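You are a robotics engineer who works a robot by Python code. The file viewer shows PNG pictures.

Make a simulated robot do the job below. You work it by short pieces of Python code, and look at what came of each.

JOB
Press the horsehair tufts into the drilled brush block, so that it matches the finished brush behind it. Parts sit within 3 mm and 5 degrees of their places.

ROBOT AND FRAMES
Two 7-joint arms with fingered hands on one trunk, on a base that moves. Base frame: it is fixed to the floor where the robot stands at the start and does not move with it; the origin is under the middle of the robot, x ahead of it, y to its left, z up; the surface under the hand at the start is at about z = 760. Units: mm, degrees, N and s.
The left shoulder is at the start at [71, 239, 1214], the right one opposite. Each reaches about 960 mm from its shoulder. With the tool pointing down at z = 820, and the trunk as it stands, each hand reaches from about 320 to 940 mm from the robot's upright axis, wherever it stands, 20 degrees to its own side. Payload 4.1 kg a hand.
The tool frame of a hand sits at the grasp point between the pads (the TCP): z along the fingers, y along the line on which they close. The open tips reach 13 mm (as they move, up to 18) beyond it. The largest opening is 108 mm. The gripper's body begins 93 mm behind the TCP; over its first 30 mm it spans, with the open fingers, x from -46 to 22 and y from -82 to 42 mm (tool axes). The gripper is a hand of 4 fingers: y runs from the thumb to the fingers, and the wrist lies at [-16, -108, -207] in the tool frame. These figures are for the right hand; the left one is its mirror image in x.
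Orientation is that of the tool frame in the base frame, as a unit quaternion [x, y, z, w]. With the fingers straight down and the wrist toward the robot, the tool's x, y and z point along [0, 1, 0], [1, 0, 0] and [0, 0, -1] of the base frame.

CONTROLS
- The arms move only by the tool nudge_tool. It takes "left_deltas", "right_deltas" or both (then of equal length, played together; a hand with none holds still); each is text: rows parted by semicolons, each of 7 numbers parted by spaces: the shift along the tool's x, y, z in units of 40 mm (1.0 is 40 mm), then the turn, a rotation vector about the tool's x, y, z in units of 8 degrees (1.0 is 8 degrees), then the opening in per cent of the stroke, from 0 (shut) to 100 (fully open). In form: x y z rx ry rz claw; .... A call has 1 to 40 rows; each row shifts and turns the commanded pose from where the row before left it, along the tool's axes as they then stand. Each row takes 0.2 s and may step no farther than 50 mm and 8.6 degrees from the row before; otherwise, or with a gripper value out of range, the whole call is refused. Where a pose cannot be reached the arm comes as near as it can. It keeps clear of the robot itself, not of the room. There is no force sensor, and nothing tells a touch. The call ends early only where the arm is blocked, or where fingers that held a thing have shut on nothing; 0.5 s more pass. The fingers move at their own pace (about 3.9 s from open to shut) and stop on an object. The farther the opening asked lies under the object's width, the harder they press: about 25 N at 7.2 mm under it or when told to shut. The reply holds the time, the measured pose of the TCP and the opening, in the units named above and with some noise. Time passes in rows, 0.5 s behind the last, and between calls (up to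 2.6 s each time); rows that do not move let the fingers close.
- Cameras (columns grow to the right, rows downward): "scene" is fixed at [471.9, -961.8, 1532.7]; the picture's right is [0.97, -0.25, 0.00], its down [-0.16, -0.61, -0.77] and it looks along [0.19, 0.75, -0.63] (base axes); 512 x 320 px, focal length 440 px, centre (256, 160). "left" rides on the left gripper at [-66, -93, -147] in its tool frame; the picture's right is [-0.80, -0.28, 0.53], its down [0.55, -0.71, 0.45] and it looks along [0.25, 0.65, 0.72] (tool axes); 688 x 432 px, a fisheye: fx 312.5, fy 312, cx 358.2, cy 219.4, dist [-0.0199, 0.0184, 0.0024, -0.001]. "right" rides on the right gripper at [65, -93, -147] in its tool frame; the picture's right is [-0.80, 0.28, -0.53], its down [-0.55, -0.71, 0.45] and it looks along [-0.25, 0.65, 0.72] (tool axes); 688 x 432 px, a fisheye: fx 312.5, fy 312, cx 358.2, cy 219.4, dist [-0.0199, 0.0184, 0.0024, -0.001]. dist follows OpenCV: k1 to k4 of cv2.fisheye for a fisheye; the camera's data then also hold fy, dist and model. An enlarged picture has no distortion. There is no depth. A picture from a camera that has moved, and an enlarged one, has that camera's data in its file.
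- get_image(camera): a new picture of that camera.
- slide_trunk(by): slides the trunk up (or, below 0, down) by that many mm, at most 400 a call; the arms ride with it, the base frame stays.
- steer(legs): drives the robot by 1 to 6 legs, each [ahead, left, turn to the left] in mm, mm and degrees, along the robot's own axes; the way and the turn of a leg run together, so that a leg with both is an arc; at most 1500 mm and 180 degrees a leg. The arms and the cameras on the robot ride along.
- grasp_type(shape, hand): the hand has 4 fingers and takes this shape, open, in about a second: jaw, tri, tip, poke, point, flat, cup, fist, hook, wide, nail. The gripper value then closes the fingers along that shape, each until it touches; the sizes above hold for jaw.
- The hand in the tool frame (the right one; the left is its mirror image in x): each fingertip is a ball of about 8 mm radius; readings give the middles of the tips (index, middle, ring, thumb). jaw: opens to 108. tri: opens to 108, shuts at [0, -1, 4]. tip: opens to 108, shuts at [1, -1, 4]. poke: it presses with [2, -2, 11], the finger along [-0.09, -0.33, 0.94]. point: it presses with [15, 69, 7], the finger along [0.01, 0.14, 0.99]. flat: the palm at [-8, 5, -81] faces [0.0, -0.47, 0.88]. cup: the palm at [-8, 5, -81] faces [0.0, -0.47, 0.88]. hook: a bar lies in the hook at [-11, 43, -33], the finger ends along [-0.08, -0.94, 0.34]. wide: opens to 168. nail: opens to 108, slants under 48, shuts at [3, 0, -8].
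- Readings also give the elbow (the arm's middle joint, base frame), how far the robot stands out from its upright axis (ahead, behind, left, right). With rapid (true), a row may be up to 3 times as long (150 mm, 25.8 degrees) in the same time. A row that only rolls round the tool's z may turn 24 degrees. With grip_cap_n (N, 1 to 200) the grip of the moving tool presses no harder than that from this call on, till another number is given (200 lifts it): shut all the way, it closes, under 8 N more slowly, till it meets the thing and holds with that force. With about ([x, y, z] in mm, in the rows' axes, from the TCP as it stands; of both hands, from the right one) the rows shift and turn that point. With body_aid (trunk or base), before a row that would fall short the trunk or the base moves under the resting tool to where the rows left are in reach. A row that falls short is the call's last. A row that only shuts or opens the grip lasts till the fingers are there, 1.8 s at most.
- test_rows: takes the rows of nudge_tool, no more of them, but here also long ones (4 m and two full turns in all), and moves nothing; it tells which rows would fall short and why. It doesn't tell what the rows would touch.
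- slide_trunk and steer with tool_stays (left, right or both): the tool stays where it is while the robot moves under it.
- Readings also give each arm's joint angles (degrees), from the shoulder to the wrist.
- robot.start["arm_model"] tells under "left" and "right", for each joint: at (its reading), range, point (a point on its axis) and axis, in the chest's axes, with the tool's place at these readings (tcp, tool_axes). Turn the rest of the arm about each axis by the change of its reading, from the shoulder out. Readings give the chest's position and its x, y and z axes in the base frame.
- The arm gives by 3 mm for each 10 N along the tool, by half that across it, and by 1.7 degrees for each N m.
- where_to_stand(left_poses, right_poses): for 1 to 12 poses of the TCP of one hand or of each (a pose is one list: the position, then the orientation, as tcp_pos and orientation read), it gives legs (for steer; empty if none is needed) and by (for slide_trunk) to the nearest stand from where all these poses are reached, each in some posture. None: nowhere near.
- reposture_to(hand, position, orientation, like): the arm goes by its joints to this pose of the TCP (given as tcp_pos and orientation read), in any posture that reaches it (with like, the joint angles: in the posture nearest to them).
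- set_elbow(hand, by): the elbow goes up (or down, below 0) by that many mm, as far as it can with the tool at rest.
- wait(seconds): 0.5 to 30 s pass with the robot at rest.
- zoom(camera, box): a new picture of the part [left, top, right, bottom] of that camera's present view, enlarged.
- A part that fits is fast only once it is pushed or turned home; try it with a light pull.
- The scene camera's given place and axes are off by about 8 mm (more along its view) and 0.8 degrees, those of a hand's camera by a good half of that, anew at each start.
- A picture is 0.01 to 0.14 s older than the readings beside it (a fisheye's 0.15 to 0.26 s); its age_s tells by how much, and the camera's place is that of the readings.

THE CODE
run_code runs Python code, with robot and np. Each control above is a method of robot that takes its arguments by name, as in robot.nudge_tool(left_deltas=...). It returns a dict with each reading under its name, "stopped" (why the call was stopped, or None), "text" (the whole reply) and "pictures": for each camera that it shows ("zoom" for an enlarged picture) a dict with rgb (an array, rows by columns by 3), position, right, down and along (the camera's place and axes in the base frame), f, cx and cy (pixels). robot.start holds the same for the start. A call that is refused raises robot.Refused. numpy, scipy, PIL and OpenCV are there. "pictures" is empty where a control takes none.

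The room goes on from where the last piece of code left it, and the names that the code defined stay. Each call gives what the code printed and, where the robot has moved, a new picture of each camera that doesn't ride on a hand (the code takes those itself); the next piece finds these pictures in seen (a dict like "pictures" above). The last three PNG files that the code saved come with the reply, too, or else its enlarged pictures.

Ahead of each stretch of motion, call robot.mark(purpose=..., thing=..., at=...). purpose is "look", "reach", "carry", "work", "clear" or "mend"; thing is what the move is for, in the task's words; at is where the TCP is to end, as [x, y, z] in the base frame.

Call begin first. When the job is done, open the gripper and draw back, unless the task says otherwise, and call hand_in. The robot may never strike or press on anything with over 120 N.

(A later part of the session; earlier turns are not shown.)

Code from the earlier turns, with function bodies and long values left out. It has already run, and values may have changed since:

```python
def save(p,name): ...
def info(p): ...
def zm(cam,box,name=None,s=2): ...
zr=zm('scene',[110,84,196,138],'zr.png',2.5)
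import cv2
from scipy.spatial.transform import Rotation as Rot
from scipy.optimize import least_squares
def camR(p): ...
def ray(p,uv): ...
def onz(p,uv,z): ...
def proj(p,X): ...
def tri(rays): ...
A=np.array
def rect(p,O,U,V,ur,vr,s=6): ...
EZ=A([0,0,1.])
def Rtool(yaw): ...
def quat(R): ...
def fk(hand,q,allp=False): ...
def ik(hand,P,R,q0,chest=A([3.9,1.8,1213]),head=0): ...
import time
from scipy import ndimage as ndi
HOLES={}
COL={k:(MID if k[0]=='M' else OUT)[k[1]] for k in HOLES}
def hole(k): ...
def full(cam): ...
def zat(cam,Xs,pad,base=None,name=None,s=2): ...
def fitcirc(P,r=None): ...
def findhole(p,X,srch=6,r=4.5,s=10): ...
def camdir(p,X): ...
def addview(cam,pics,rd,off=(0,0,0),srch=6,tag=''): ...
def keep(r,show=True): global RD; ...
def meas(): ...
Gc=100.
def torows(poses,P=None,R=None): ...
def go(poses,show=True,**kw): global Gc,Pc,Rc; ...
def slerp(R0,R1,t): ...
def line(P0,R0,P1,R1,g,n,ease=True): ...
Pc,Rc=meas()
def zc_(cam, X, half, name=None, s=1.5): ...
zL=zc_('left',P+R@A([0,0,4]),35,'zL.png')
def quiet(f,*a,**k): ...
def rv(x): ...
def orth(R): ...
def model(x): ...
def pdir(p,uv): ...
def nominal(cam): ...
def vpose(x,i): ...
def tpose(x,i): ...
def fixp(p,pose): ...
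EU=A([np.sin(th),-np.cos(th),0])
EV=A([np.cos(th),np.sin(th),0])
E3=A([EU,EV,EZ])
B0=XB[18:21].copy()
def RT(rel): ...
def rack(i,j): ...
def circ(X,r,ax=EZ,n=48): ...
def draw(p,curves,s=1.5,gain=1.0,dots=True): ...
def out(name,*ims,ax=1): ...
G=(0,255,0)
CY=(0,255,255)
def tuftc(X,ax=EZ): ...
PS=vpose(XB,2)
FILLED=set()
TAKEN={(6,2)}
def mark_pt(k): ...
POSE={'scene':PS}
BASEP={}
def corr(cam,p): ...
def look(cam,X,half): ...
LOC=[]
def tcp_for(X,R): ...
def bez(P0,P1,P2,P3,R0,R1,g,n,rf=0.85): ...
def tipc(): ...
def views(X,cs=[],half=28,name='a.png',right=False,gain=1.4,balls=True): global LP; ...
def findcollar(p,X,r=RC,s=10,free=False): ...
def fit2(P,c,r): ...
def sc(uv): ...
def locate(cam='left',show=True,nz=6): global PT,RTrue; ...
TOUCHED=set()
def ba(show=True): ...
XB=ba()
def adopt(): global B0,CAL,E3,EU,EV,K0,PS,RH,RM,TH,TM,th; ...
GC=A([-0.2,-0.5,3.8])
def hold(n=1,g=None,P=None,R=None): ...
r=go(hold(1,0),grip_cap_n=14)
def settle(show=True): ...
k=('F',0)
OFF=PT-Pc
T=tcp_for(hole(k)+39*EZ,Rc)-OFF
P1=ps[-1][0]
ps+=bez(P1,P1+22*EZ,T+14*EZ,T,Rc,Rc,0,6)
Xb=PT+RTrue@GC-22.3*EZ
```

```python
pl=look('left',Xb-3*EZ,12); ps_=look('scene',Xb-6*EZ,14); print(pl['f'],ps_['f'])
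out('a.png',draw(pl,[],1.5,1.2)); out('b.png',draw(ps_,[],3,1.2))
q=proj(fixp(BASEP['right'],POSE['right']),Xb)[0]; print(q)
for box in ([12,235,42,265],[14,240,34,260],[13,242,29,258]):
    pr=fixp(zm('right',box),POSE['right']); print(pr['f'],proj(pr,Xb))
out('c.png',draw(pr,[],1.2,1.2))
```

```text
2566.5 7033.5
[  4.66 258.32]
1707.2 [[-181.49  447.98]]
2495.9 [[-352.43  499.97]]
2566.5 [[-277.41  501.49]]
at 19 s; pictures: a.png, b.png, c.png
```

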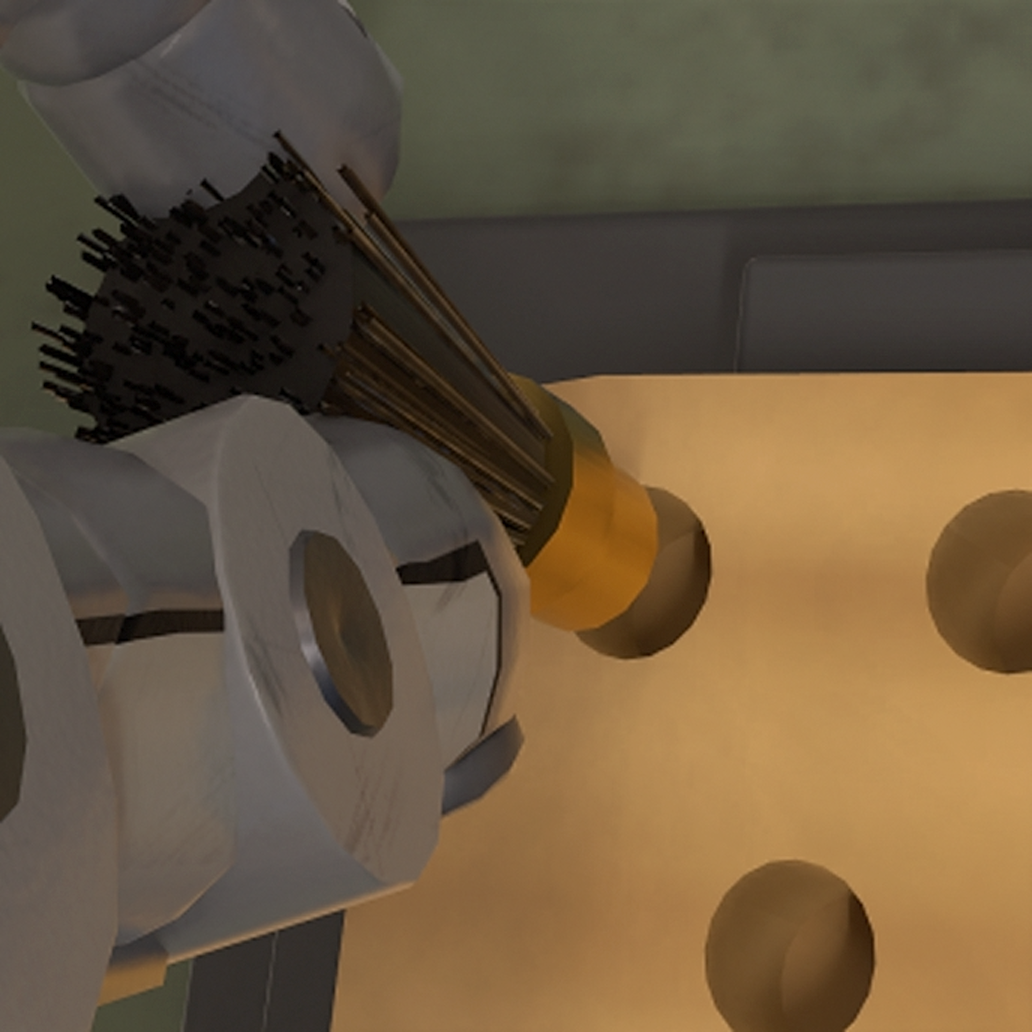

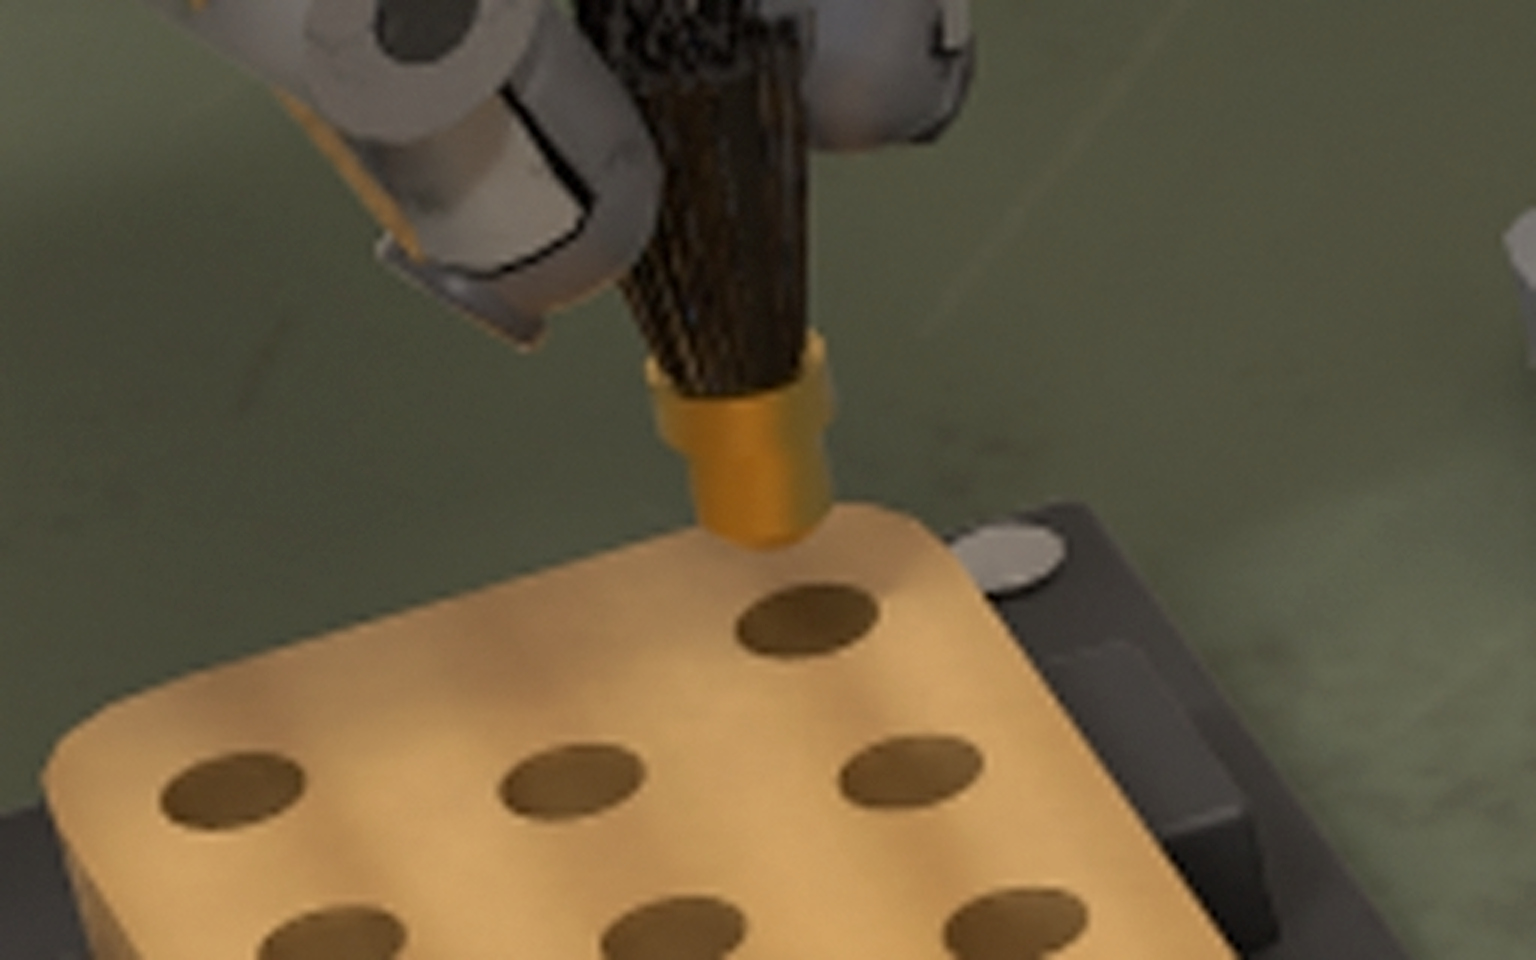

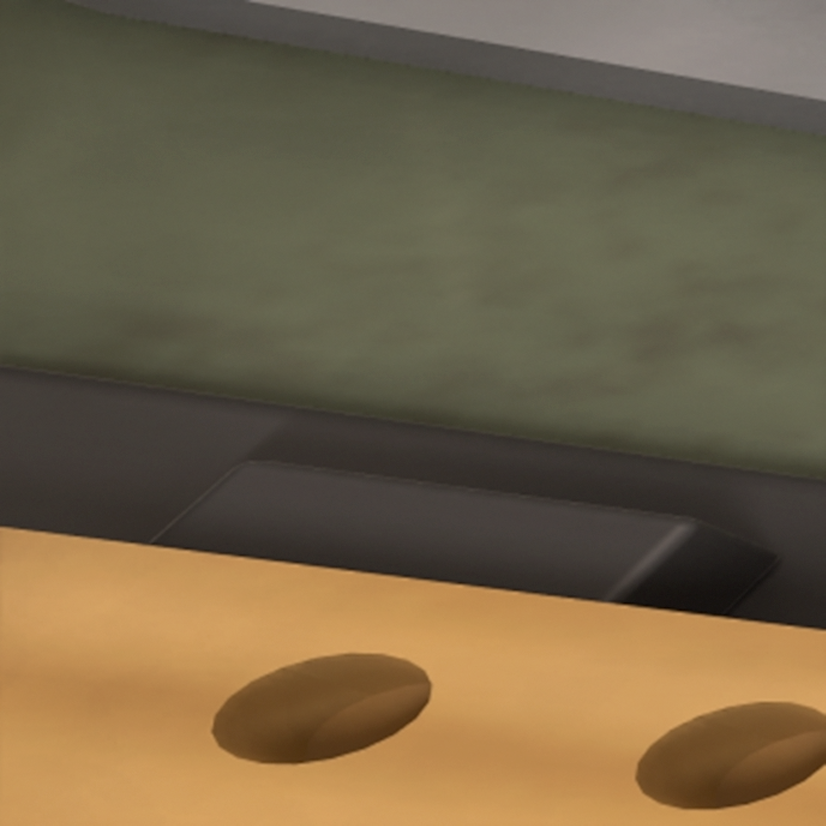

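```python
from scipy.spatial import ConvexHull
def axis_of(t): a=EZ+np.tan(np.radians(t[0]))*EU+np.tan(np.radians(t[1]))*EV; return a/np.linalg.norm(a)
def sdist(q,pts):
    h=ConvexHull(q); return (A(pts)@h.equations[:,:2].T+h.equations[:,2]).max(1)
OBSM=[(pl,1.5,'plug',[(647,488),(656,515),(657,552),(649,580),(636,600),(606,623),(577,630),(550,626),(615,466),(531,616)]),
(pl,1.5,'collar',[(603,437),(611,465),(545,385),(575,410)]),
(pl,1.5,'ctop',[(559,405),(573,440),(573,487),(556,530),(528,567)]),
(pl,1.5,'top',[(352,255),(357,305),(333,378),(87,322),(101,279),(300,180)]),
(ps_,3,'plug',[(689,460),(695,505),(825,440),(832,490),(765,549),(730,542),(800,538),(705,525),(823,518)]),
(ps_,3,'collar',[(650,385),(657,420),(826,355),(833,395),(675,447)]),
(ps_,3,'ctop',[(690,400),(740,401),(790,386)])]
def shape(X,ax,sh):
    rp,L1,rt,L2,rc,hc=sh
    return dict(plug=np.vstack([circ(X,rp,ax),circ(X-L1*ax,rp,ax),circ(X-L2*ax,rt,ax)]),collar=np.vstack([circ(X,rc,ax),circ(X+hc*ax,rc,ax)]),ctop=circ(X+hc*ax,rc,ax),top=circ(X+27*ax,7.4,ax))
def f(x):
    S=shape(hole(k)+x[:3]@E3,axis_of(x[3:5]),x[5:]); r=[]
    for p,s,n,pts in OBSM:
        r.append(sdist(proj(p,S[n]),A(pts)/s)*np.linalg.norm(hole(k)-p['position'])/p['f']/(0.2 if n=='top' else 0.08))
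    r.append((x[5:]-[4.2,6.5,3,8.5,5.35,4])/[.5,2,.7,2,.1,.3])
    return np.concatenate(r)
s=least_squares(f,[0,0,16.7,0,0,4.2,6.5,3,8.5,5.35,4]); print(s.x,np.sqrt(np.diag(np.linalg.inv(s.jac.T@s.jac))),np.std(s.fun)); xs=s.x
SH=xs[5:].copy()
def tuftc(X,ax=EZ): return [(circ(X,SH[4],ax,32),G),(circ(X+SH[5]*ax,SH[4],ax,32),G),(circ(X+27*ax,7.4,ax,32),CY),(circ(X-SH[1]*ax,SH[0],ax,32),CY),(circ(X-SH[3]*ax,SH[2],ax,24),(255,0,255))]
views(Xb+6*EZ,tuftc(hole(k)+xs[:3]@E3,axis_of(xs[3:5])),half=20,balls=False)
```

```text
[ 2.28 -0.85 16.92 -2.27  2.74  4.23  6.55  2.78  8.    5.41  3.98] [0.06 0.02 0.11 0.24 0.22 0.03 0.14 0.3  0.23 0.03 0.08] 0.9626192245244087
at 19 s; pictures: a.png
```

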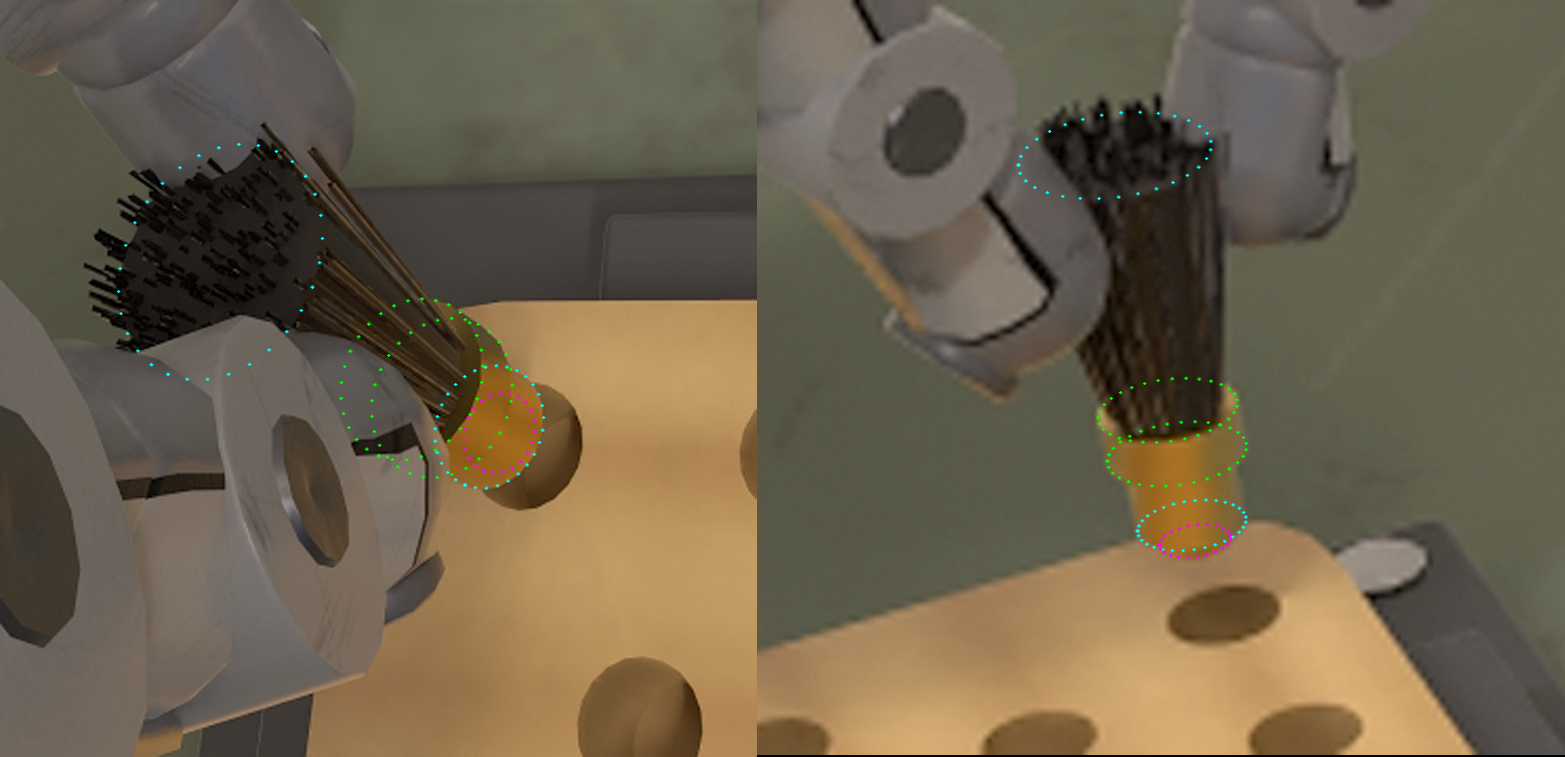

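```python
SH=A([4.23,6.5,2.75,8.0,5.38,4.0])
def bodyR(t,spin=0):
    ax=axis_of(t); w=np.cross(EZ,ax); n=np.linalg.norm(w)
    return (Rot.from_rotvec(w/n*np.arcsin(n)).as_matrix() if n>1e-9 else np.eye(3))@rv([0,0,spin])
def hullpts(q,step):
    h=ConvexHull(q); v=q[h.vertices]; v=np.vstack([v,v[:1]]); sl=np.r_[0,np.cumsum(np.linalg.norm(np.diff(v,axis=0),axis=1))]
    ss=np.arange(0,sl[-1],step); i=np.minimum(np.searchsorted(sl,ss,'right')-1,len(v)-2); t=(ss-sl[i])/(sl[i+1]-sl[i])
    idx=np.r_[h.vertices,h.vertices[:1]]; d=v[i+1]-v[i]; d/=np.linalg.norm(d,axis=1)[:,None]
    return idx[i],idx[i+1],t,np.c_[d[:,1],-d[:,0]]
def occluders(p,X,fingers=True,skip=None):
    hs=[]
    if fingers:
        ti,tt=A(RD['left_fingertips'][0]),A(RD['left_fingertips'][3]); W=lambda t:PT+RTrue@t
        ball=lambda t,r: circ(W(t),r,W(t)-p['position'],16)
        hs.append(proj(p,np.vstack([ball(tt,9.3),ball(tt+[0,-11,-21],11.5)])))
    for kk in FILLED:
        if kk==skip: continue
        H=hole(kk); d=p['position']-X
        if (H-X)[:2]@d[:2]>0 and np.linalg.norm((H-X)[:2])<70: hs.append(proj(p,np.vstack([circ(H,5.6,n=16),circ(H+29.5*EZ,9,n=16),circ(H+26*EZ,9,n=16)])))
    return hs
def contour(p,X,ax,fingers=True,skip=None,floor=None):
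    S=shape(X,ax,SH); mm=p['f']/((X-p['position'])@p['along']); Q={n:proj(p,S[n]) for n in S}
    hair=proj(p,np.vstack([circ(X+4*ax,4.6,ax),circ(X+27*ax,8.6,ax)])); occ=occluders(p,X,fingers,skip)
    Ps=[];Ns=[]
    for n,ex in (('plug',[Q['collar'],hair]),('collar',[Q['plug'],hair] if floor is None else [hair]),('ctop',[hair])):
        i,j,t,N=hullpts(Q[n],0.3*mm); P=S[n][i]*(1-t[:,None])+S[n][j]*t[:,None]; q=proj(p,P); ok=np.ones(len(q),bool)
        for h in ex+occ: ok&=sdist(h,q)>0.25*mm
        if n=='ctop': ok&=sdist(Q['collar'],q)<-0.2*mm
        if floor is not None and n=='plug': ok&=P[:,2]>floor+0.2
        Ps.append(P[ok]);Ns.append(N[ok])
    return np.vstack(Ps),np.vstack(Ns),mm
def feat(p,sig):
    im=np.log(ndi.gaussian_filter(p['rgb'].astype(np.float32),(sig,sig,0))+12)
    F=np.stack([im[...,:2].mean(2),2.0*(im[...,0]-im[...,2])],2)
    return np.concatenate([np.gradient(F,axis=1),np.gradient(F,axis=0)],2).astype(np.float32)*sig*2.5
def samp(F,q):
    return cv2.remap(F,(q[...,0]-.5).astype(np.float32),(q[...,1]-.5).astype(np.float32),cv2.INTER_LINEAR)
def hp(p,sig):
    g=np.log(p['rgb'].astype(np.float32).mean(2)+10); return np.clip(ndi.gaussian_filter(g,sig)-ndi.gaussian_filter(g,sig*4),-.35,.35).astype(np.float32)
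def tuftfit(pics,X0,t0=(0,0),refs={},sp=(2,2,1.5),st=4,fingers=True,skip=None,floor=None,pivot=14,seed=0):
    rng=np.random.default_rng(seed); prior=np.r_[sp,st,st,8]; x=np.r_[0,0,0,t0,0.]; xp=x.copy(); C0=X0+pivot*axis_of(t0)
    def pose(x): R=bodyR(x[3:5],x[5]); return C0+x[:3]@E3-pivot*R[:,2],R
    def poses(xs):
        ax=EZ+np.tan(np.radians(xs[:,3:5]))@E3[:2]; ax/=np.linalg.norm(ax,axis=1)[:,None]
        w=np.cross(EZ,ax); n=np.linalg.norm(w,axis=1)[:,None]+1e-12
        R=(Rot.from_rotvec(w/n*np.arcsin(n))*Rot.from_rotvec(np.radians(xs[:,5:6])*EZ)).as_matrix(); return C0+xs[:,:3]@E3-pivot*ax,R
    cov=np.diag(prior**2)
    for stage,(blur,its) in enumerate([(0.55,9),(0.3,7),(0.14,9)]):
        X,R=pose(x); terms=[]
        for cam,p in pics.items():
            P,N,mm=contour(p,X,R[:,2],fingers,skip,floor)
            if len(P)>5: terms.append(('e',p,(P-X)@R,N,feat(p,max(0.8,blur*mm))))
            if cam in refs:
                pr,Xr=refs[cam]; g=np.mgrid[-7.5:7.6:.4,-7.5:7.6:.4].reshape(2,-1).T; g=g[np.hypot(*g.T)<7.5]; b=np.c_[g,np.full(len(g),27.5)]
                Pw=X+b@R.T; q=proj(p,Pw); ok=np.ones(len(q),bool)
                for h in occluders(p,X,fingers,skip): ok&=sdist(h,q)>0.8*mm
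                if fingers: ok&=np.linalg.norm(Pw-tipc()[0]-3*EZ,axis=1)>9
                mr=pr['f']/((Xr-pr['position'])@pr['along']); bl=max(blur*.7,0.2 if cam=='left' else .3)
                if ok.sum()>100:
                    v=samp(hp(pr,bl*mr),proj(pr,Xr+b[ok])[None])[0]; v=v-v.mean(); terms.append(('t',p,b[ok],v/np.linalg.norm(v),hp(p,bl*mm)))
        def score(xs,parts=False):
            Xs,Rs=poses(xs); o=[]
            for kind,p,b,N,F in terms:
                W=Xs[:,None]+np.einsum('nij,mj->nmi',Rs,b); v=samp(F,proj(p,W.reshape(-1,3)).reshape(len(xs),-1,2))
                if kind=='e':
                    g=np.linalg.norm(v[...,:2]*N[None,:,:1]+v[...,2:]*N[None,:,1:],axis=2); o.append((g/(g+0.5)).sum(1)/60)
                else:
                    v=v-v.mean(1,keepdims=True); o.append(0.6*(v@N)/(np.linalg.norm(v,axis=1)+1e-6))
            return A(o)[:,0] if parts else sum(o)-0.01*(((xs-xp)/prior)**2).sum(1)
        if stage: cov=cov+np.diag((prior*(0.2 if stage==1 else 0.08))**2)
        for it in range(its):
            n=2500 if (stage==0 and it<3) else 500
            xs=rng.multivariate_normal(x,cov,n); xs[0]=x; e=xs[np.argsort(-score(xs))[:40]]
            cov=0.75*np.cov(e.T)*1.3+0.15*cov; x=e.mean(0)
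    X,R=pose(x)
    return X,x[3:5],x[5],score(x[None],True)
refs={'left':(fixp(zL,vpose(XB,6)),rack(0,0)),'scene':(fixp(zr,PS),rack(0,0))}
for rf,sd in (({},0),(refs,0),(refs,1)):
    t=time.time(); X,tl,spn,scs=tuftfit(LP,Xb,refs=rf,seed=sd); print(E3@(X-hole(k)),tl,round(spn,1),scs,'tip',E3@(X-8*axis_of(tl)-hole(k)),time.time()-t)
out('a.png',*[draw(p,[(contour(p,X,axis_of(tl))[0],G)],1.1 if c=='left' else 2) for c,p in LP.items()])
```

```text
[ 2.31 -0.9  17.05] [-3.57  3.57] -3.8 [0.94 1.27] tip [ 2.8  -1.39  9.08] 1.077651023864746
[ 2.16 -0.85 16.84] [-2.26  2.96] -3.7 [0.89 0.34 1.23 0.44] tip [ 2.48 -1.27  8.86] 5.244872331619263
[ 2.17 -0.86 16.84] [-2.27  2.97] -3.7 [0.89 0.34 1.23 0.44] tip [ 2.48 -1.27  8.86] 4.204688310623169
at 19 s; pictures: a.png
```

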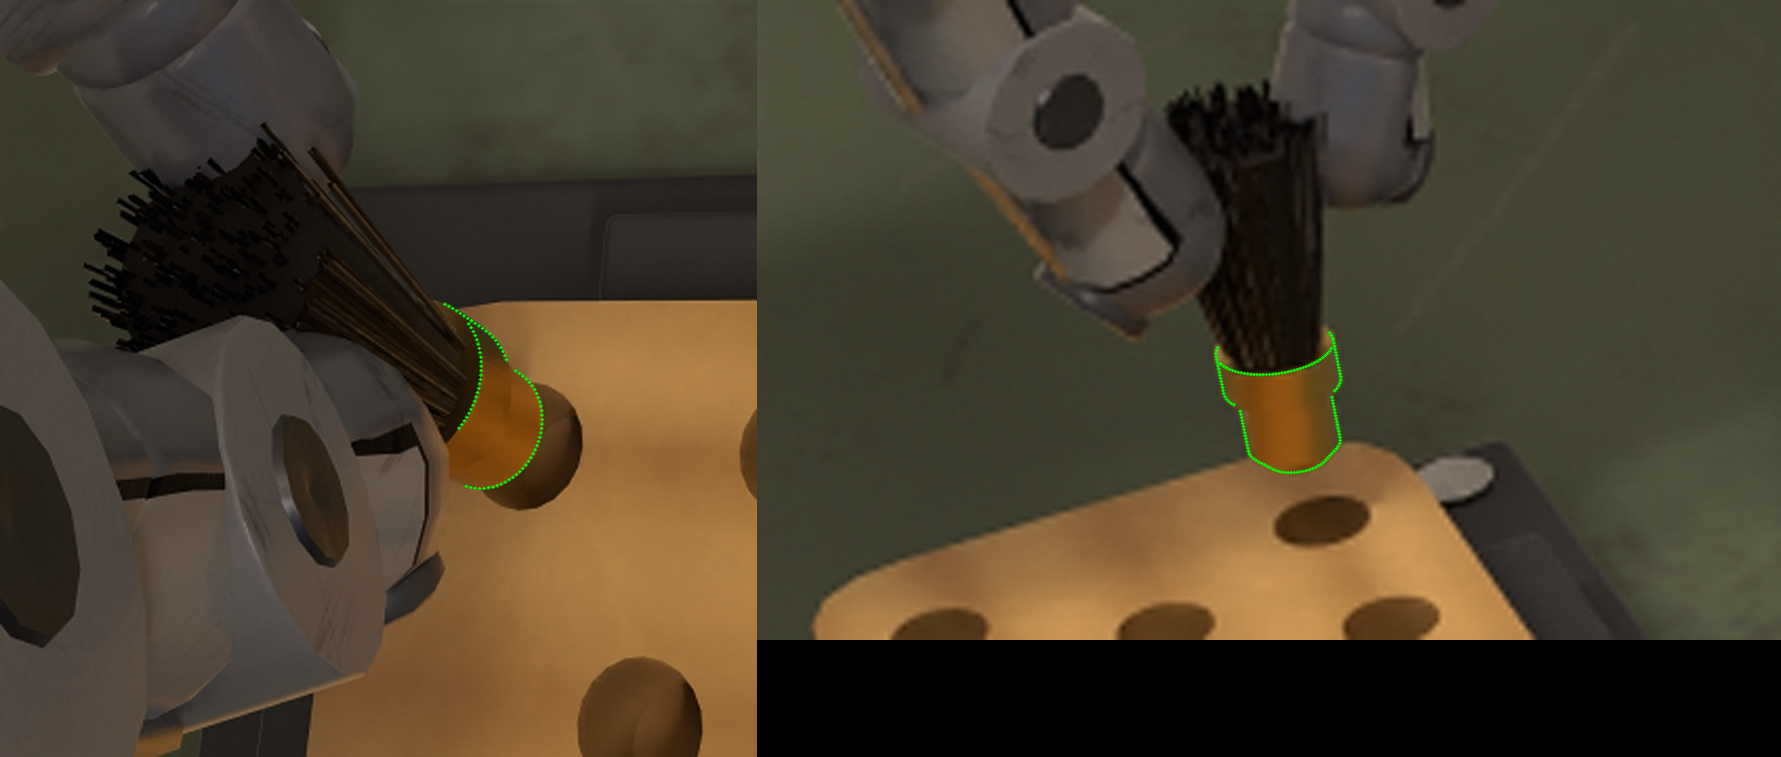

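```python
def align(X,tl,target,frac=1.0,pt=-7):
    # commanded pose that turns the tuft upright and puts its axis point at height pt onto target+pt
    Q=slerp(np.eye(3),bodyR(tl).T,frac); tip=X+pt*axis_of(tl)
    Pn=target+pt*EZ+Q@(PT-tip)
    return Pc+(Pn-PT),Q@Rc
def measure(k,X0,t0=(0,0),name='a.png',floor=None,fingers=True,**kw):
    global LP,TX,TT
    LP={'left':look('left',X0+8*EZ,21),'scene':look('scene',X0+8*EZ,24)}
    TX,TT,spn,scs=tuftfit(LP,X0,t0,refs=refs,floor=floor,fingers=fingers,skip=k,**kw); ax=axis_of(TT)
    print('  tuft base',E3@(TX-hole(k)),'tilt',TT,'spin %.1f'%spn,'scores',scs,'tip',E3@(TX-8*ax-hole(k)),'in tool',RTrue.T@(TX-PT))
    if name:
        ims=[]
        for c,p in LP.items():
            im=draw(p,[(contour(p,TX,ax,fingers,k,floor)[0][::3],G),(circ(TX+27*ax,7.4,ax,24),CY)],0.9 if c=='left' else 1.935,1.35)
            ims.append(im if c=='left' else im[:,150:-150])
        out(name,*ims)
    return TX,TT
T,R1=align(X,tl,hole(k)+9.6*EZ)
go(line(Pc,Rc,T,R1,0,3)); settle()
measure(k,hole(k)+9.6*EZ);
```

```text
t 19.7 stop None P [324.2 272.7 820.3] yaw 29.57 tilt [1.72 3.14] w 9.3
   tips [[-1.8, 11.1, 5.2], [10.1, -2.8, -63.1], [26.7, -4.5, -71.5], [-0.2, -14.3, 3.0]] q [-4.4, 21.1, 0.2, 116.5, -10.5, -85.8, 50.5] chest [-149.9, -207.1, 1259.3]
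   meas-cmd [-1.74 -1.25  1.35] [ 0.1   0.43 -0.14]
t 20.2 stop None P [324.1 272.6 820.4] yaw 29.58 tilt [1.93 3.06] w 9.2
   tips [[-1.0, 12.0, 5.2], [9.3, -3.6, -64.2], [26.7, -4.5, -71.5], [-0.2, -14.3, 3.0]] q [-4.4, 21.1, 0.2, 116.5, -10.4, -85.8, 50.5] chest [-149.9, -207.2, 1259.3]
locate n 27 rms 0.18 dx [ 0.69  0.98 -0.67  0.01 -0.05  0.02] | true-cmd uvz [-1.   -2.42  1.15] [-0.19  0.11 -0.16] true-meas [-1.73 -0.26 -0.3 ]
  tuft base [-1.68 -1.06  9.37] tilt [ 1.73 -0.67] spin 5.1 scores [0.79 0.44 1.25 0.45] tip [-1.92 -0.97  1.38] in tool [-0.14 -1.72 26.16]
at 20 s; pictures: scene, a.png
```

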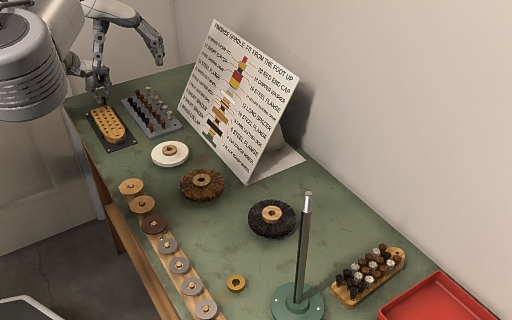

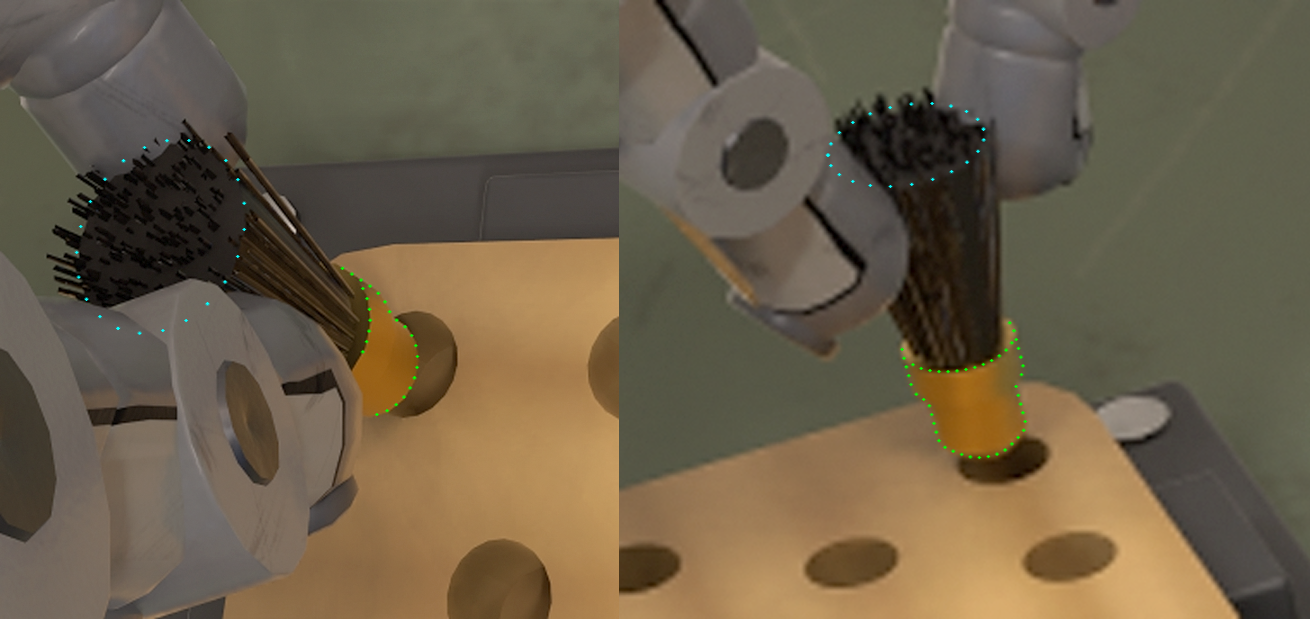

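```python
T,R1=align(TX,TT,hole(k)+9.0*EZ,0.7)
go([(T,R1,0),(T-1.2*EZ,R1,0),(T-3.5*EZ,R1,0)]); settle()
measure(k,hole(k)+5.5*EZ,floor=B0[2]);
```

```text
t 21.3 stop None P [326.8 271.7 816.3] yaw 29.50 tilt [2.09 1.89] w 9.8
   tips [[-1.0, 12.0, 5.2], [9.3, -3.6, -64.2], [26.7, -4.5, -71.5], [-0.2, -14.3, 3.0]] q [-4.3, 20.9, 0.7, 116.1, -9.3, -85.4, 50.5] chest [-150.1, -207.4, 1259.3]
   meas-cmd [-0.69 -1.5   1.23] [ 0.15 -0.03 -0.28]
t 21.8 stop None P [326.7 271.9 815.9] yaw 29.49 tilt [1.98 1.93] w 9.9
   tips [[-4.2, 11.7, 4.3], [9.3, -3.6, -64.2], [26.7, -4.5, -71.5], [-0.9, -13.2, 2.2]] q [-4.3, 20.9, 0.7, 116.0, -9.4, -85.4, 50.5] chest [-150.0, -207.2, 1259.2]
locate n 27 rms 0.20 dx [-0.25  1.62 -0.74  0.02 -0.08 -0.02] | true-cmd uvz [-0.91 -2.19  1.85] [ 0.07  0.16 -0.16] true-meas [-1.91 -1.05  1.03]
  tuft base [-2.32  0.88  5.82] tilt [5.   1.78] spin 1.7 scores [0.28 0.41 0.97 0.46] tip [-3.01  0.64 -2.15] in tool [ 1.7  -0.03 26.62]
at 22 s; pictures: scene, a.png
```

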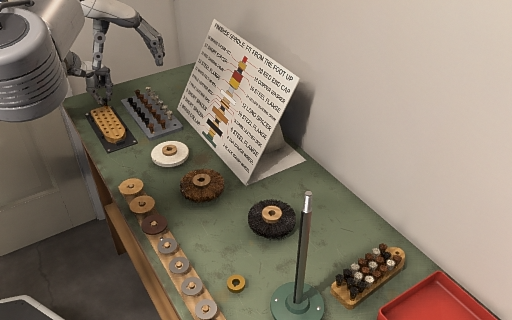

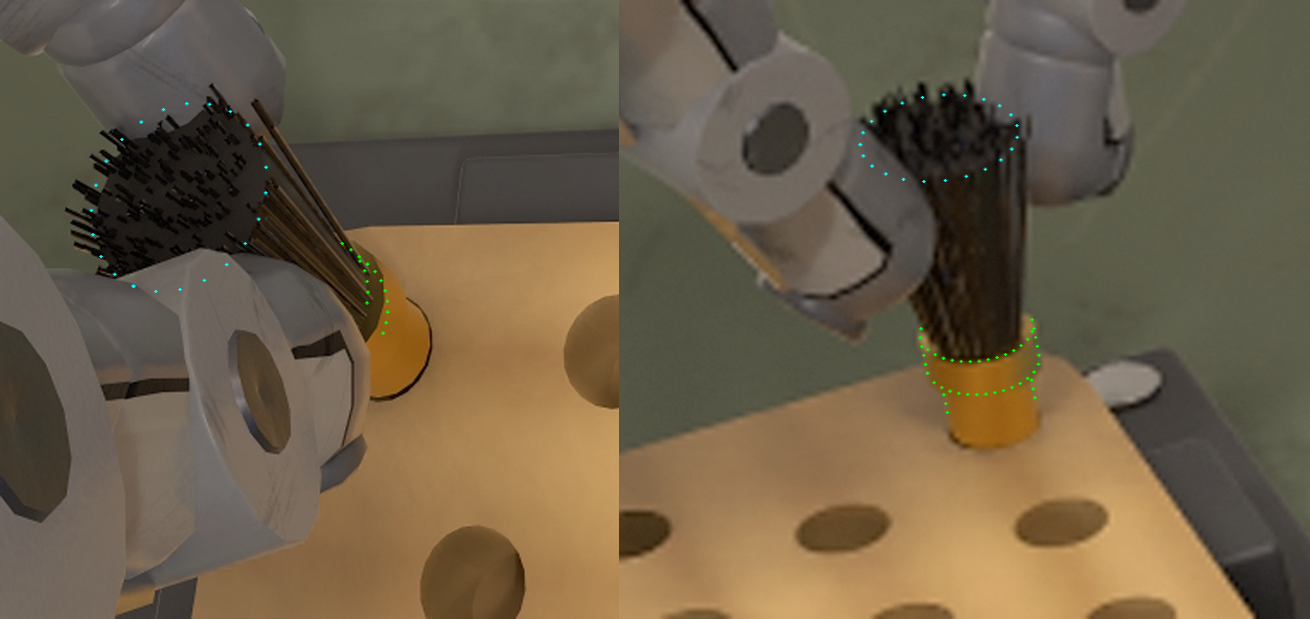

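```python
def inhole(k,h=0,**kw): return measure(k,hole(k)+h*EZ,floor=B0[2],sp=(.15,.15,2),pivot=-h,st=3,**kw)
inhole(k,6.5,name=None)
robot.mark(purpose='work',thing='black horsehair tuft',at=[float(x) for x in PT-7*EZ])
go([(Pc-d*EZ,Rc,0) for d in (3,6,8,9)]); settle()
inhole(k,1);
```

```text
tuft base [0.07 0.36 6.48] tilt [1.31 2.38] spin 0.8 scores [0.46 0.42 1.   0.45] tip [-0.12  0.03 -1.51] in tool [-0.11 -1.64 25.89]
t 23.1 stop None P [326.5 272.1 812.5] yaw 29.75 tilt [2.13 2.  ] w 10.0
   tips [[-4.0, 10.9, 5.4], [9.3, -3.6, -64.2], [26.7, -4.5, -71.5], [-0.9, -13.2, 2.2]] q [-4.5, 20.7, 0.7, 115.3, -9.7, -84.3, 50.7] chest [-150.9, -206.8, 1257.9]
   meas-cmd [-0.99 -1.1   6.43] [ 0.25 -0.07 -0.02]
t 23.6 stop None P [326.5 272.1 812.5] yaw 29.75 tilt [2.13 2.  ] w 10.0
   tips [[-4.0, 10.9, 5.4], [9.3, -3.6, -64.2], [26.7, -4.5, -71.5], [-0.9, -13.2, 2.2]] q [-4.5, 20.7, 0.7, 115.3, -9.7, -84.3, 50.7] chest [-150.9, -206.8, 1257.9]
locate n 27 rms 0.27 dx [-0.53  1.17  0.36  0.06 -0.13  0.03] | true-cmd uvz [-0.61 -1.82  6.67] [ 0.33  0.2  -0.18] true-meas [-1.36 -0.54  0.24]
  tuft base [0.22 0.29 3.51] tilt [2.75 3.58] spin -1.5 scores [0.39 0.43 0.82 0.47] tip [-0.16 -0.21 -4.46] in tool [ 0.27 -2.   24.65]
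at 24 s; pictures: scene, a.png
```

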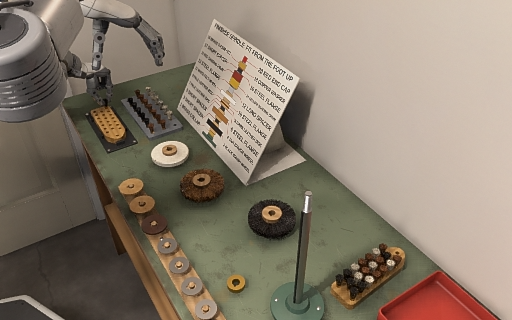

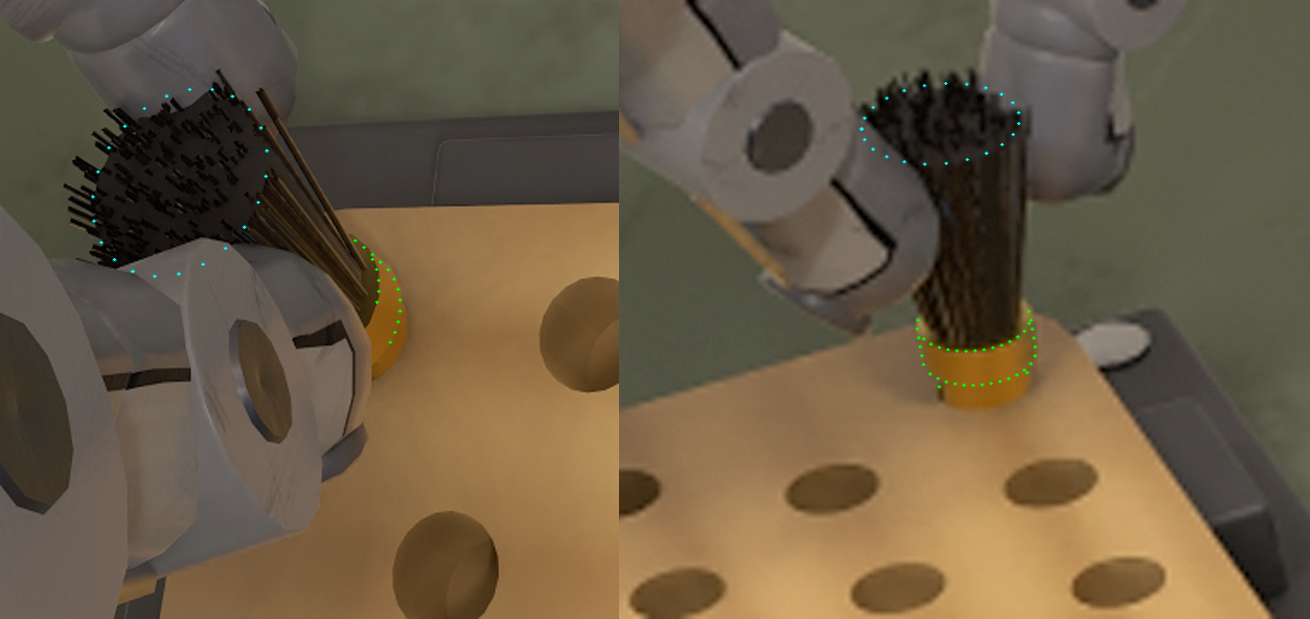

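```python
d=-(np.tan(np.radians(TT))*25)@E3[:2]
go([(Pc+d*0.6,Rc,0),(Pc+d-0.7*EZ,Rc,0),(Pc+d-2*EZ,Rc,0)]); settle()
inhole(k,2);
```

```text
t 24.7 stop None P [325.7 272.6 808.8] yaw 29.75 tilt [2.13 2.  ] w 10.4
   tips [[-2.3, 10.4, 3.4], [9.3, -3.6, -64.2], [26.7, -4.5, -71.5], [0.6, -13.8, 2.9]] q [-4.8, 20.5, 0.6, 115.1, -9.8, -83.7, 50.8] chest [-150.6, -206.6, 1257.9]
   meas-cmd [ 0.06 -1.27  4.73] [ 0.25 -0.07 -0.02]
t 25.2 stop None P [325.6 272.6 808.7] yaw 29.75 tilt [2.13 2.  ] w 10.4
   tips [[-2.3, 10.4, 3.4], [9.3, -3.6, -64.2], [26.7, -4.5, -71.5], [0.6, -13.8, 2.9]] q [-4.8, 20.5, 0.6, 115.1, -9.8, -83.7, 50.8] chest [-150.6, -206.6, 1257.9]
locate n 26 rms 0.20 dx [-0.38  0.2  -0.07  0.02 -0.02  0.05] | true-cmd uvz [-0.15 -1.36  5.1 ] [ 0.33  0.17 -0.14] true-meas [-1.35 -0.94  0.47]
  tuft base [0.04 0.04 0.14] tilt [0.42 0.2 ] spin 6.5 scores [0.78 0.35 1.1  0.42] tip [-0.02  0.01 -7.86] in tool [-0.62 -1.52 24.47]
at 25 s; pictures: scene, a.png
```

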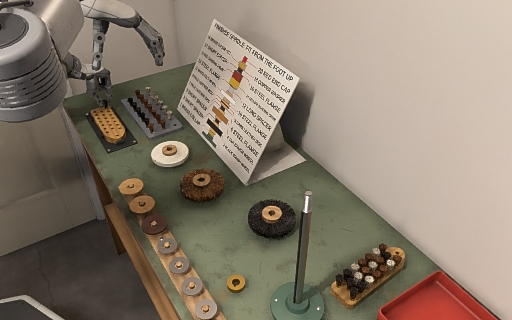

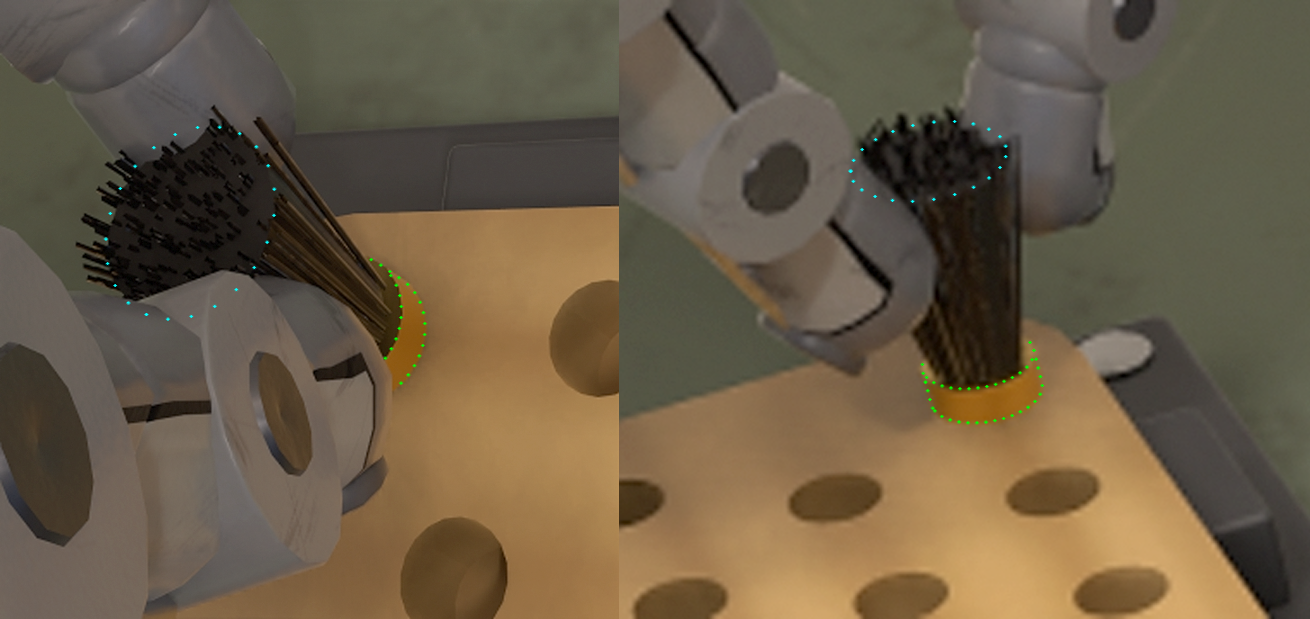

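```python
go([(Pc+3.5*EZ,Rc,0),(Pc+7*EZ,Rc,0)]); settle()
inhole(k,0.5);
ob=LOC[-1]['obs']; p0,R0_=POSE['left']
def resid():
    ob=LOC[-1]['obs']; p0,R0_=LOC[-1]['pose']; o={'B':[],'R':[]}
    for kk,d in ob.items():
        w=R0_@d; X=mark_pt(kk); o['R' if kk[0]=='R' else 'B'].append(E3@(p0+w*(X[2]-p0[2])/w[2]-X))
    return {n:(len(v),np.mean(v,0)[:2].round(2)) for n,v in o.items() if v}
print(resid())
def blockcheck():
    p=look('scene',hole(('M',4)),45); o=[]
    for kk in list(HOLES)+['H']:
        if kk in FILLED: continue
        X=B0+156.8*EU if kk=='H' else hole(kk); q=proj(p,X)[0]
        if 30<q[0]<480 and 20<q[1]<300:
            f=findhole(p,X,3)
            if f and kk!='H': o.append(E3@(f[0]-X))
            if f and kk=='H': print('  hanging hole',E3@(f[0]-X))
    if o: print('  block shift (scene)',len(o),np.median(o,0))
blockcheck()
```

```text
t 26.1 stop None P [324.3 273.  810.8] yaw 29.50 tilt [2.09 1.89] w 10.4
   tips [[-2.3, 10.4, 3.4], [9.3, -3.6, -64.2], [26.7, -4.5, -71.5], [0.6, -13.8, 2.9]] q [-4.7, 20.6, 0.8, 115.6, -9.6, -84.5, 50.5] chest [-149.9, -206.8, 1258.3]
   meas-cmd [-1.34 -0.87 -0.27] [ 0.15 -0.03 -0.28]
t 26.6 stop None P [324.3 273.  810.9] yaw 29.50 tilt [2.09 1.89] w 10.4
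   tips [[-2.3, 10.4, 3.4], [9.3, -3.6, -64.2], [26.7, -4.5, -71.5], [0.6, -13.8, 2.9]] q [-4.7, 20.6, 0.8, 115.6, -9.6, -84.5, 50.5] chest [-149.9, -206.8, 1258.3]
locate n 27 rms 1.55 dx [-0.3  -1.24 -2.18  0.37 -0.26  0.24] | true-cmd uvz [-0.17 -1.74 -0.12] [0.43 0.36 0.03] true-meas [-0.6  -0.2   0.05]
  tuft base [ 0.2  -0.23  1.74] tilt [ 1.02 -0.67] spin 5.6 scores [0.73 0.34 1.   0.43] tip [ 0.06 -0.13 -6.26] in tool [-0.89 -1.6  24.66]
{'B': (14, array([-0.07,  0.02])), 'R': (13, array([ 0.07, -0.03]))}
  hanging hole [-0.52 -0.    0.  ]
  block shift (scene) 16 [-1.6   0.13  0.  ]
at 27 s; pictures: scene, a.png
```

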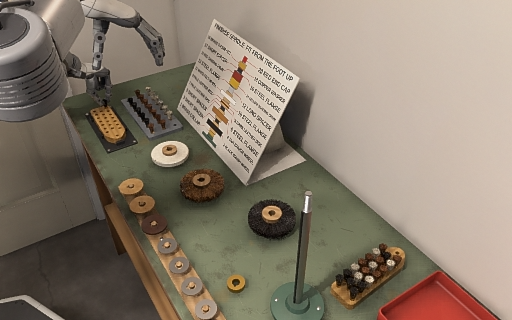

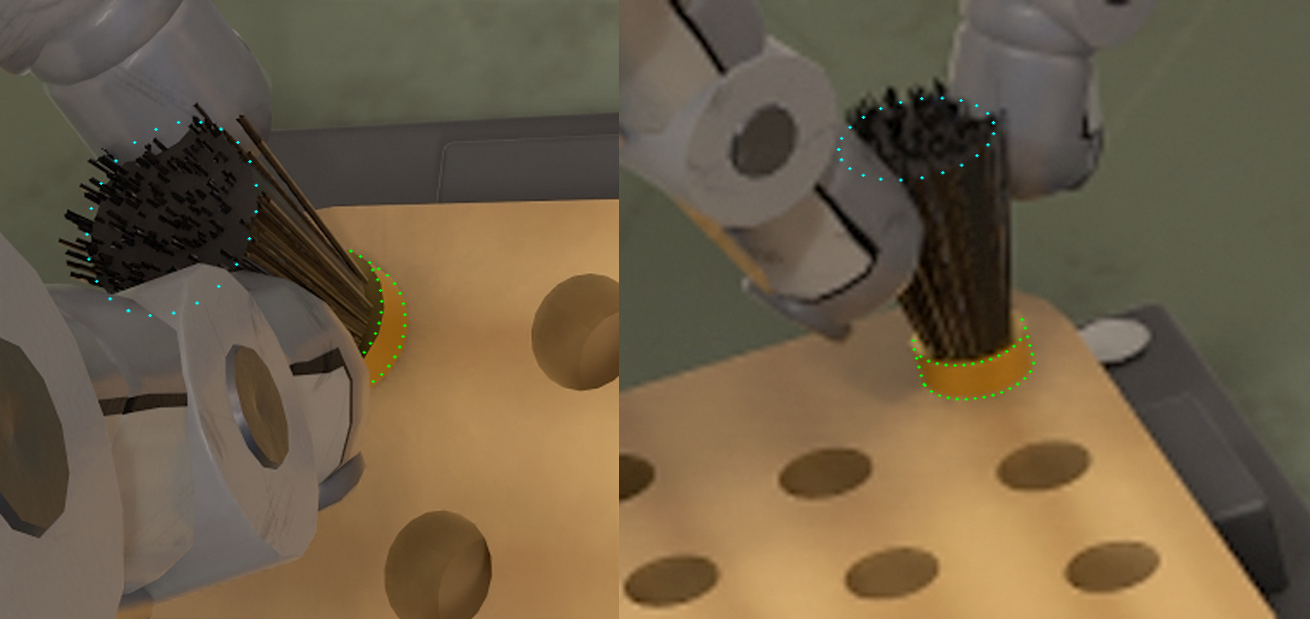

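```python
GO=19.0; HG=23.0
def others(skip=None):
    return A([hole(kk) for kk in FILLED if kk!=skip]+[rack(i,j) for i in range(7) for j in range(3) if (i,j) not in TAKEN and (i,j)!=skip])
def arc(P0,R0,P1,R1,g,carry,skips=(),vmax=30,a0=9,a1=6,up0=0,up1=0):
    O=A([hole(kk) for kk in FILLED if kk not in skips]+[rack(i,j) for i in range(7) for j in range(3) if (i,j) not in TAKEN and (i,j) not in skips]).reshape(-1,3)
    A0,A1=P0+up0*EZ,P1+up1*EZ; tt=np.linspace(0,1,300)[:,None]
    for H in np.arange(max(A0[2],A1[2])+12,960,3):
        C0,C1=A([*A0[:2],H]),A([*A1[:2],H]); C=(1-tt)**3*A0+3*(1-tt)**2*tt*C0+3*(1-tt)*tt**2*C1+tt**3*A1
        if not carry or not len(O): break
        tip=C+OFF-(3.8+HG+8)*EZ; d=np.linalg.norm(tip[:,None,:2]-O[None,:,:2],axis=2); h=tip[:,None,2]-O[None,:,2]
        if not((d<17)&(h<32)).any(): break
    C=np.vstack([P0,C,P1]); sl=np.r_[0,np.cumsum(np.linalg.norm(np.diff(C,axis=0),axis=1))]; L=sl[-1]
    ang=np.degrees(Rot.from_matrix(R0.T@R1).magnitude())
    for n in range(4,36):
        i=np.arange(n); v=np.minimum(np.minimum(a0*(i+.6),a1*(n-i-.6)),vmax)
        if v.sum()<L: continue
        s=np.cumsum(v)/v.sum()*L
        free=np.where((s>up0+2)&(np.r_[0,s[:-1]]<L-up1-4))[0]; w=np.zeros(n); w[free]=1; w[free[0]]=w[free[-1]]=0.6
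        u=np.cumsum(w)/w.sum()
        if ang/w.sum()<8.3: break
    return [(A([np.interp(x,sl,C[:,j]) for j in range(3)]),slerp(R0,R1,y),g) for x,y in zip(s,u)]
OFFS={}
def fl(x): return [round(float(v),1) for v in x]
CN={'k':'black','b':'brown','w':'white'}
def reach(ij,yaw,colour,pre=[],xoff=0,hg=None):
    global OFF,refs,GT,HG
    if hg: HG=hg
    R1=RT(yaw); OFF=OFFS.get(int(np.sign(round(yaw/15))),A([-0.9,-1.9,1.2])@E3)
    GT=tcp_for(rack(*ij)+HG*EZ,R1)-xoff*R1[:,0]
    robot.mark(purpose='reach',thing=CN[colour]+' horsehair tuft',at=fl(GT))
    P0,R0_=(pre[-1][0],pre[-1][1]) if pre else (Pc,Rc)
    r=go(pre+arc(P0,R0_,GT-OFF,R1,GO,False,up0=17,up1=15),False); assert not r['stopped']
    settle(); OFF=PT-Pc; OFFS[int(np.sign(round(yaw/15)))]=OFF
    print('  grasp error (tool xyz)',R1.T@(PT-GT))
    refs={'left':(look('left',rack(*ij)+22*EZ,20),rack(*ij)),'scene':(look('scene',rack(*ij)+22*EZ,24),rack(*ij))}
def letgo(k,down=0,shift=A([0,0,0.]),g=None):
    robot.mark(purpose='clear',thing=CN[COL[k]]+' horsehair tuft',at=fl(PT+20*EZ))
    g=g or GO
    r=go([(Pc-down*EZ,Rc,g),(Pc-down*EZ+shift*.5,Rc,g),(Pc-down*EZ+shift,Rc,g)] if np.any(shift) else [(Pc-down*EZ,Rc,g),(Pc-down*EZ,Rc,g)]); FILLED.add(k)
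letgo(k,2.0)
if RD['left_width']<15: keep(robot.wait(seconds=0.5))
assert RD['left_width']>15
GC=A([-0.2,-1.0,3.8])
reach((1,0),-24,'k')
blockcheck()
out('a.png',*[draw(refs[c][0],tuftc(refs[c][1])[:3],s,1.4) for c,s in(('left',.9),('scene',1.9))])
p=look('scene',hole(('M',0))+12*EZ,35); out('b.png',draw(p,tuftc(hole(k))[:3],2,1.3))
```

```text
t 27.5 stop None P [324.6 272.5 809.2] yaw 29.50 tilt [2.09 1.89] w 14.7
   tips [[-2.7, 15.3, 4.7], [9.3, -3.6, -64.2], [26.7, -4.5, -71.5], [0.0, -16.0, 2.7]] q [-4.8, 20.6, 0.8, 115.4, -9.6, -84.2, 50.5] chest [-149.9, -206.7, 1258.4]
   meas-cmd [-1.04 -1.37  0.13] [ 0.15 -0.03 -0.28]
t 28.0 stop None P [323.3 272.9 808.8] yaw 29.49 tilt [1.98 1.93] w 20.8
   tips [[-0.9, 17.9, 4.8], [8.2, -3.6, -57.3], [27.1, -8.2, -64.2], [1.4, -18.7, 3.9]] q [-4.7, 20.6, 0.7, 115.3, -9.7, -84.2, 50.6] chest [-149.9, -206.8, 1258.4]
t 31.5 stop None P [400.8 284.8 798.9] yaw -24.12 tilt [-0.07  0.25] w 20.7
   tips [[0.3, 18.9, 5.8], [9.9, -4.2, -51.1], [26.9, -7.7, -59.0], [1.4, -18.7, 3.9]] q [0.9, 42.5, -2.5, 103.3, 39.7, -62.1, 5.2] chest [-148.9, -204.9, 1259.1]
locate n 30 rms 1.76 dx [-0.39 -0.15 -0.41  0.18  0.08  0.11] | true-cmd uvz [-0.71 -1.66  0.9 ] [-0.1   0.26  0.11] true-meas [-1.26  0.6   0.08]
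  grasp error (tool xyz) [-0.08  0.3   0.3 ]
  hanging hole [-0.35  0.15  0.  ]
  block shift (scene) 16 [-0.51 -0.17  0.  ]
at 31 s; pictures: scene, a.png, b.png
```

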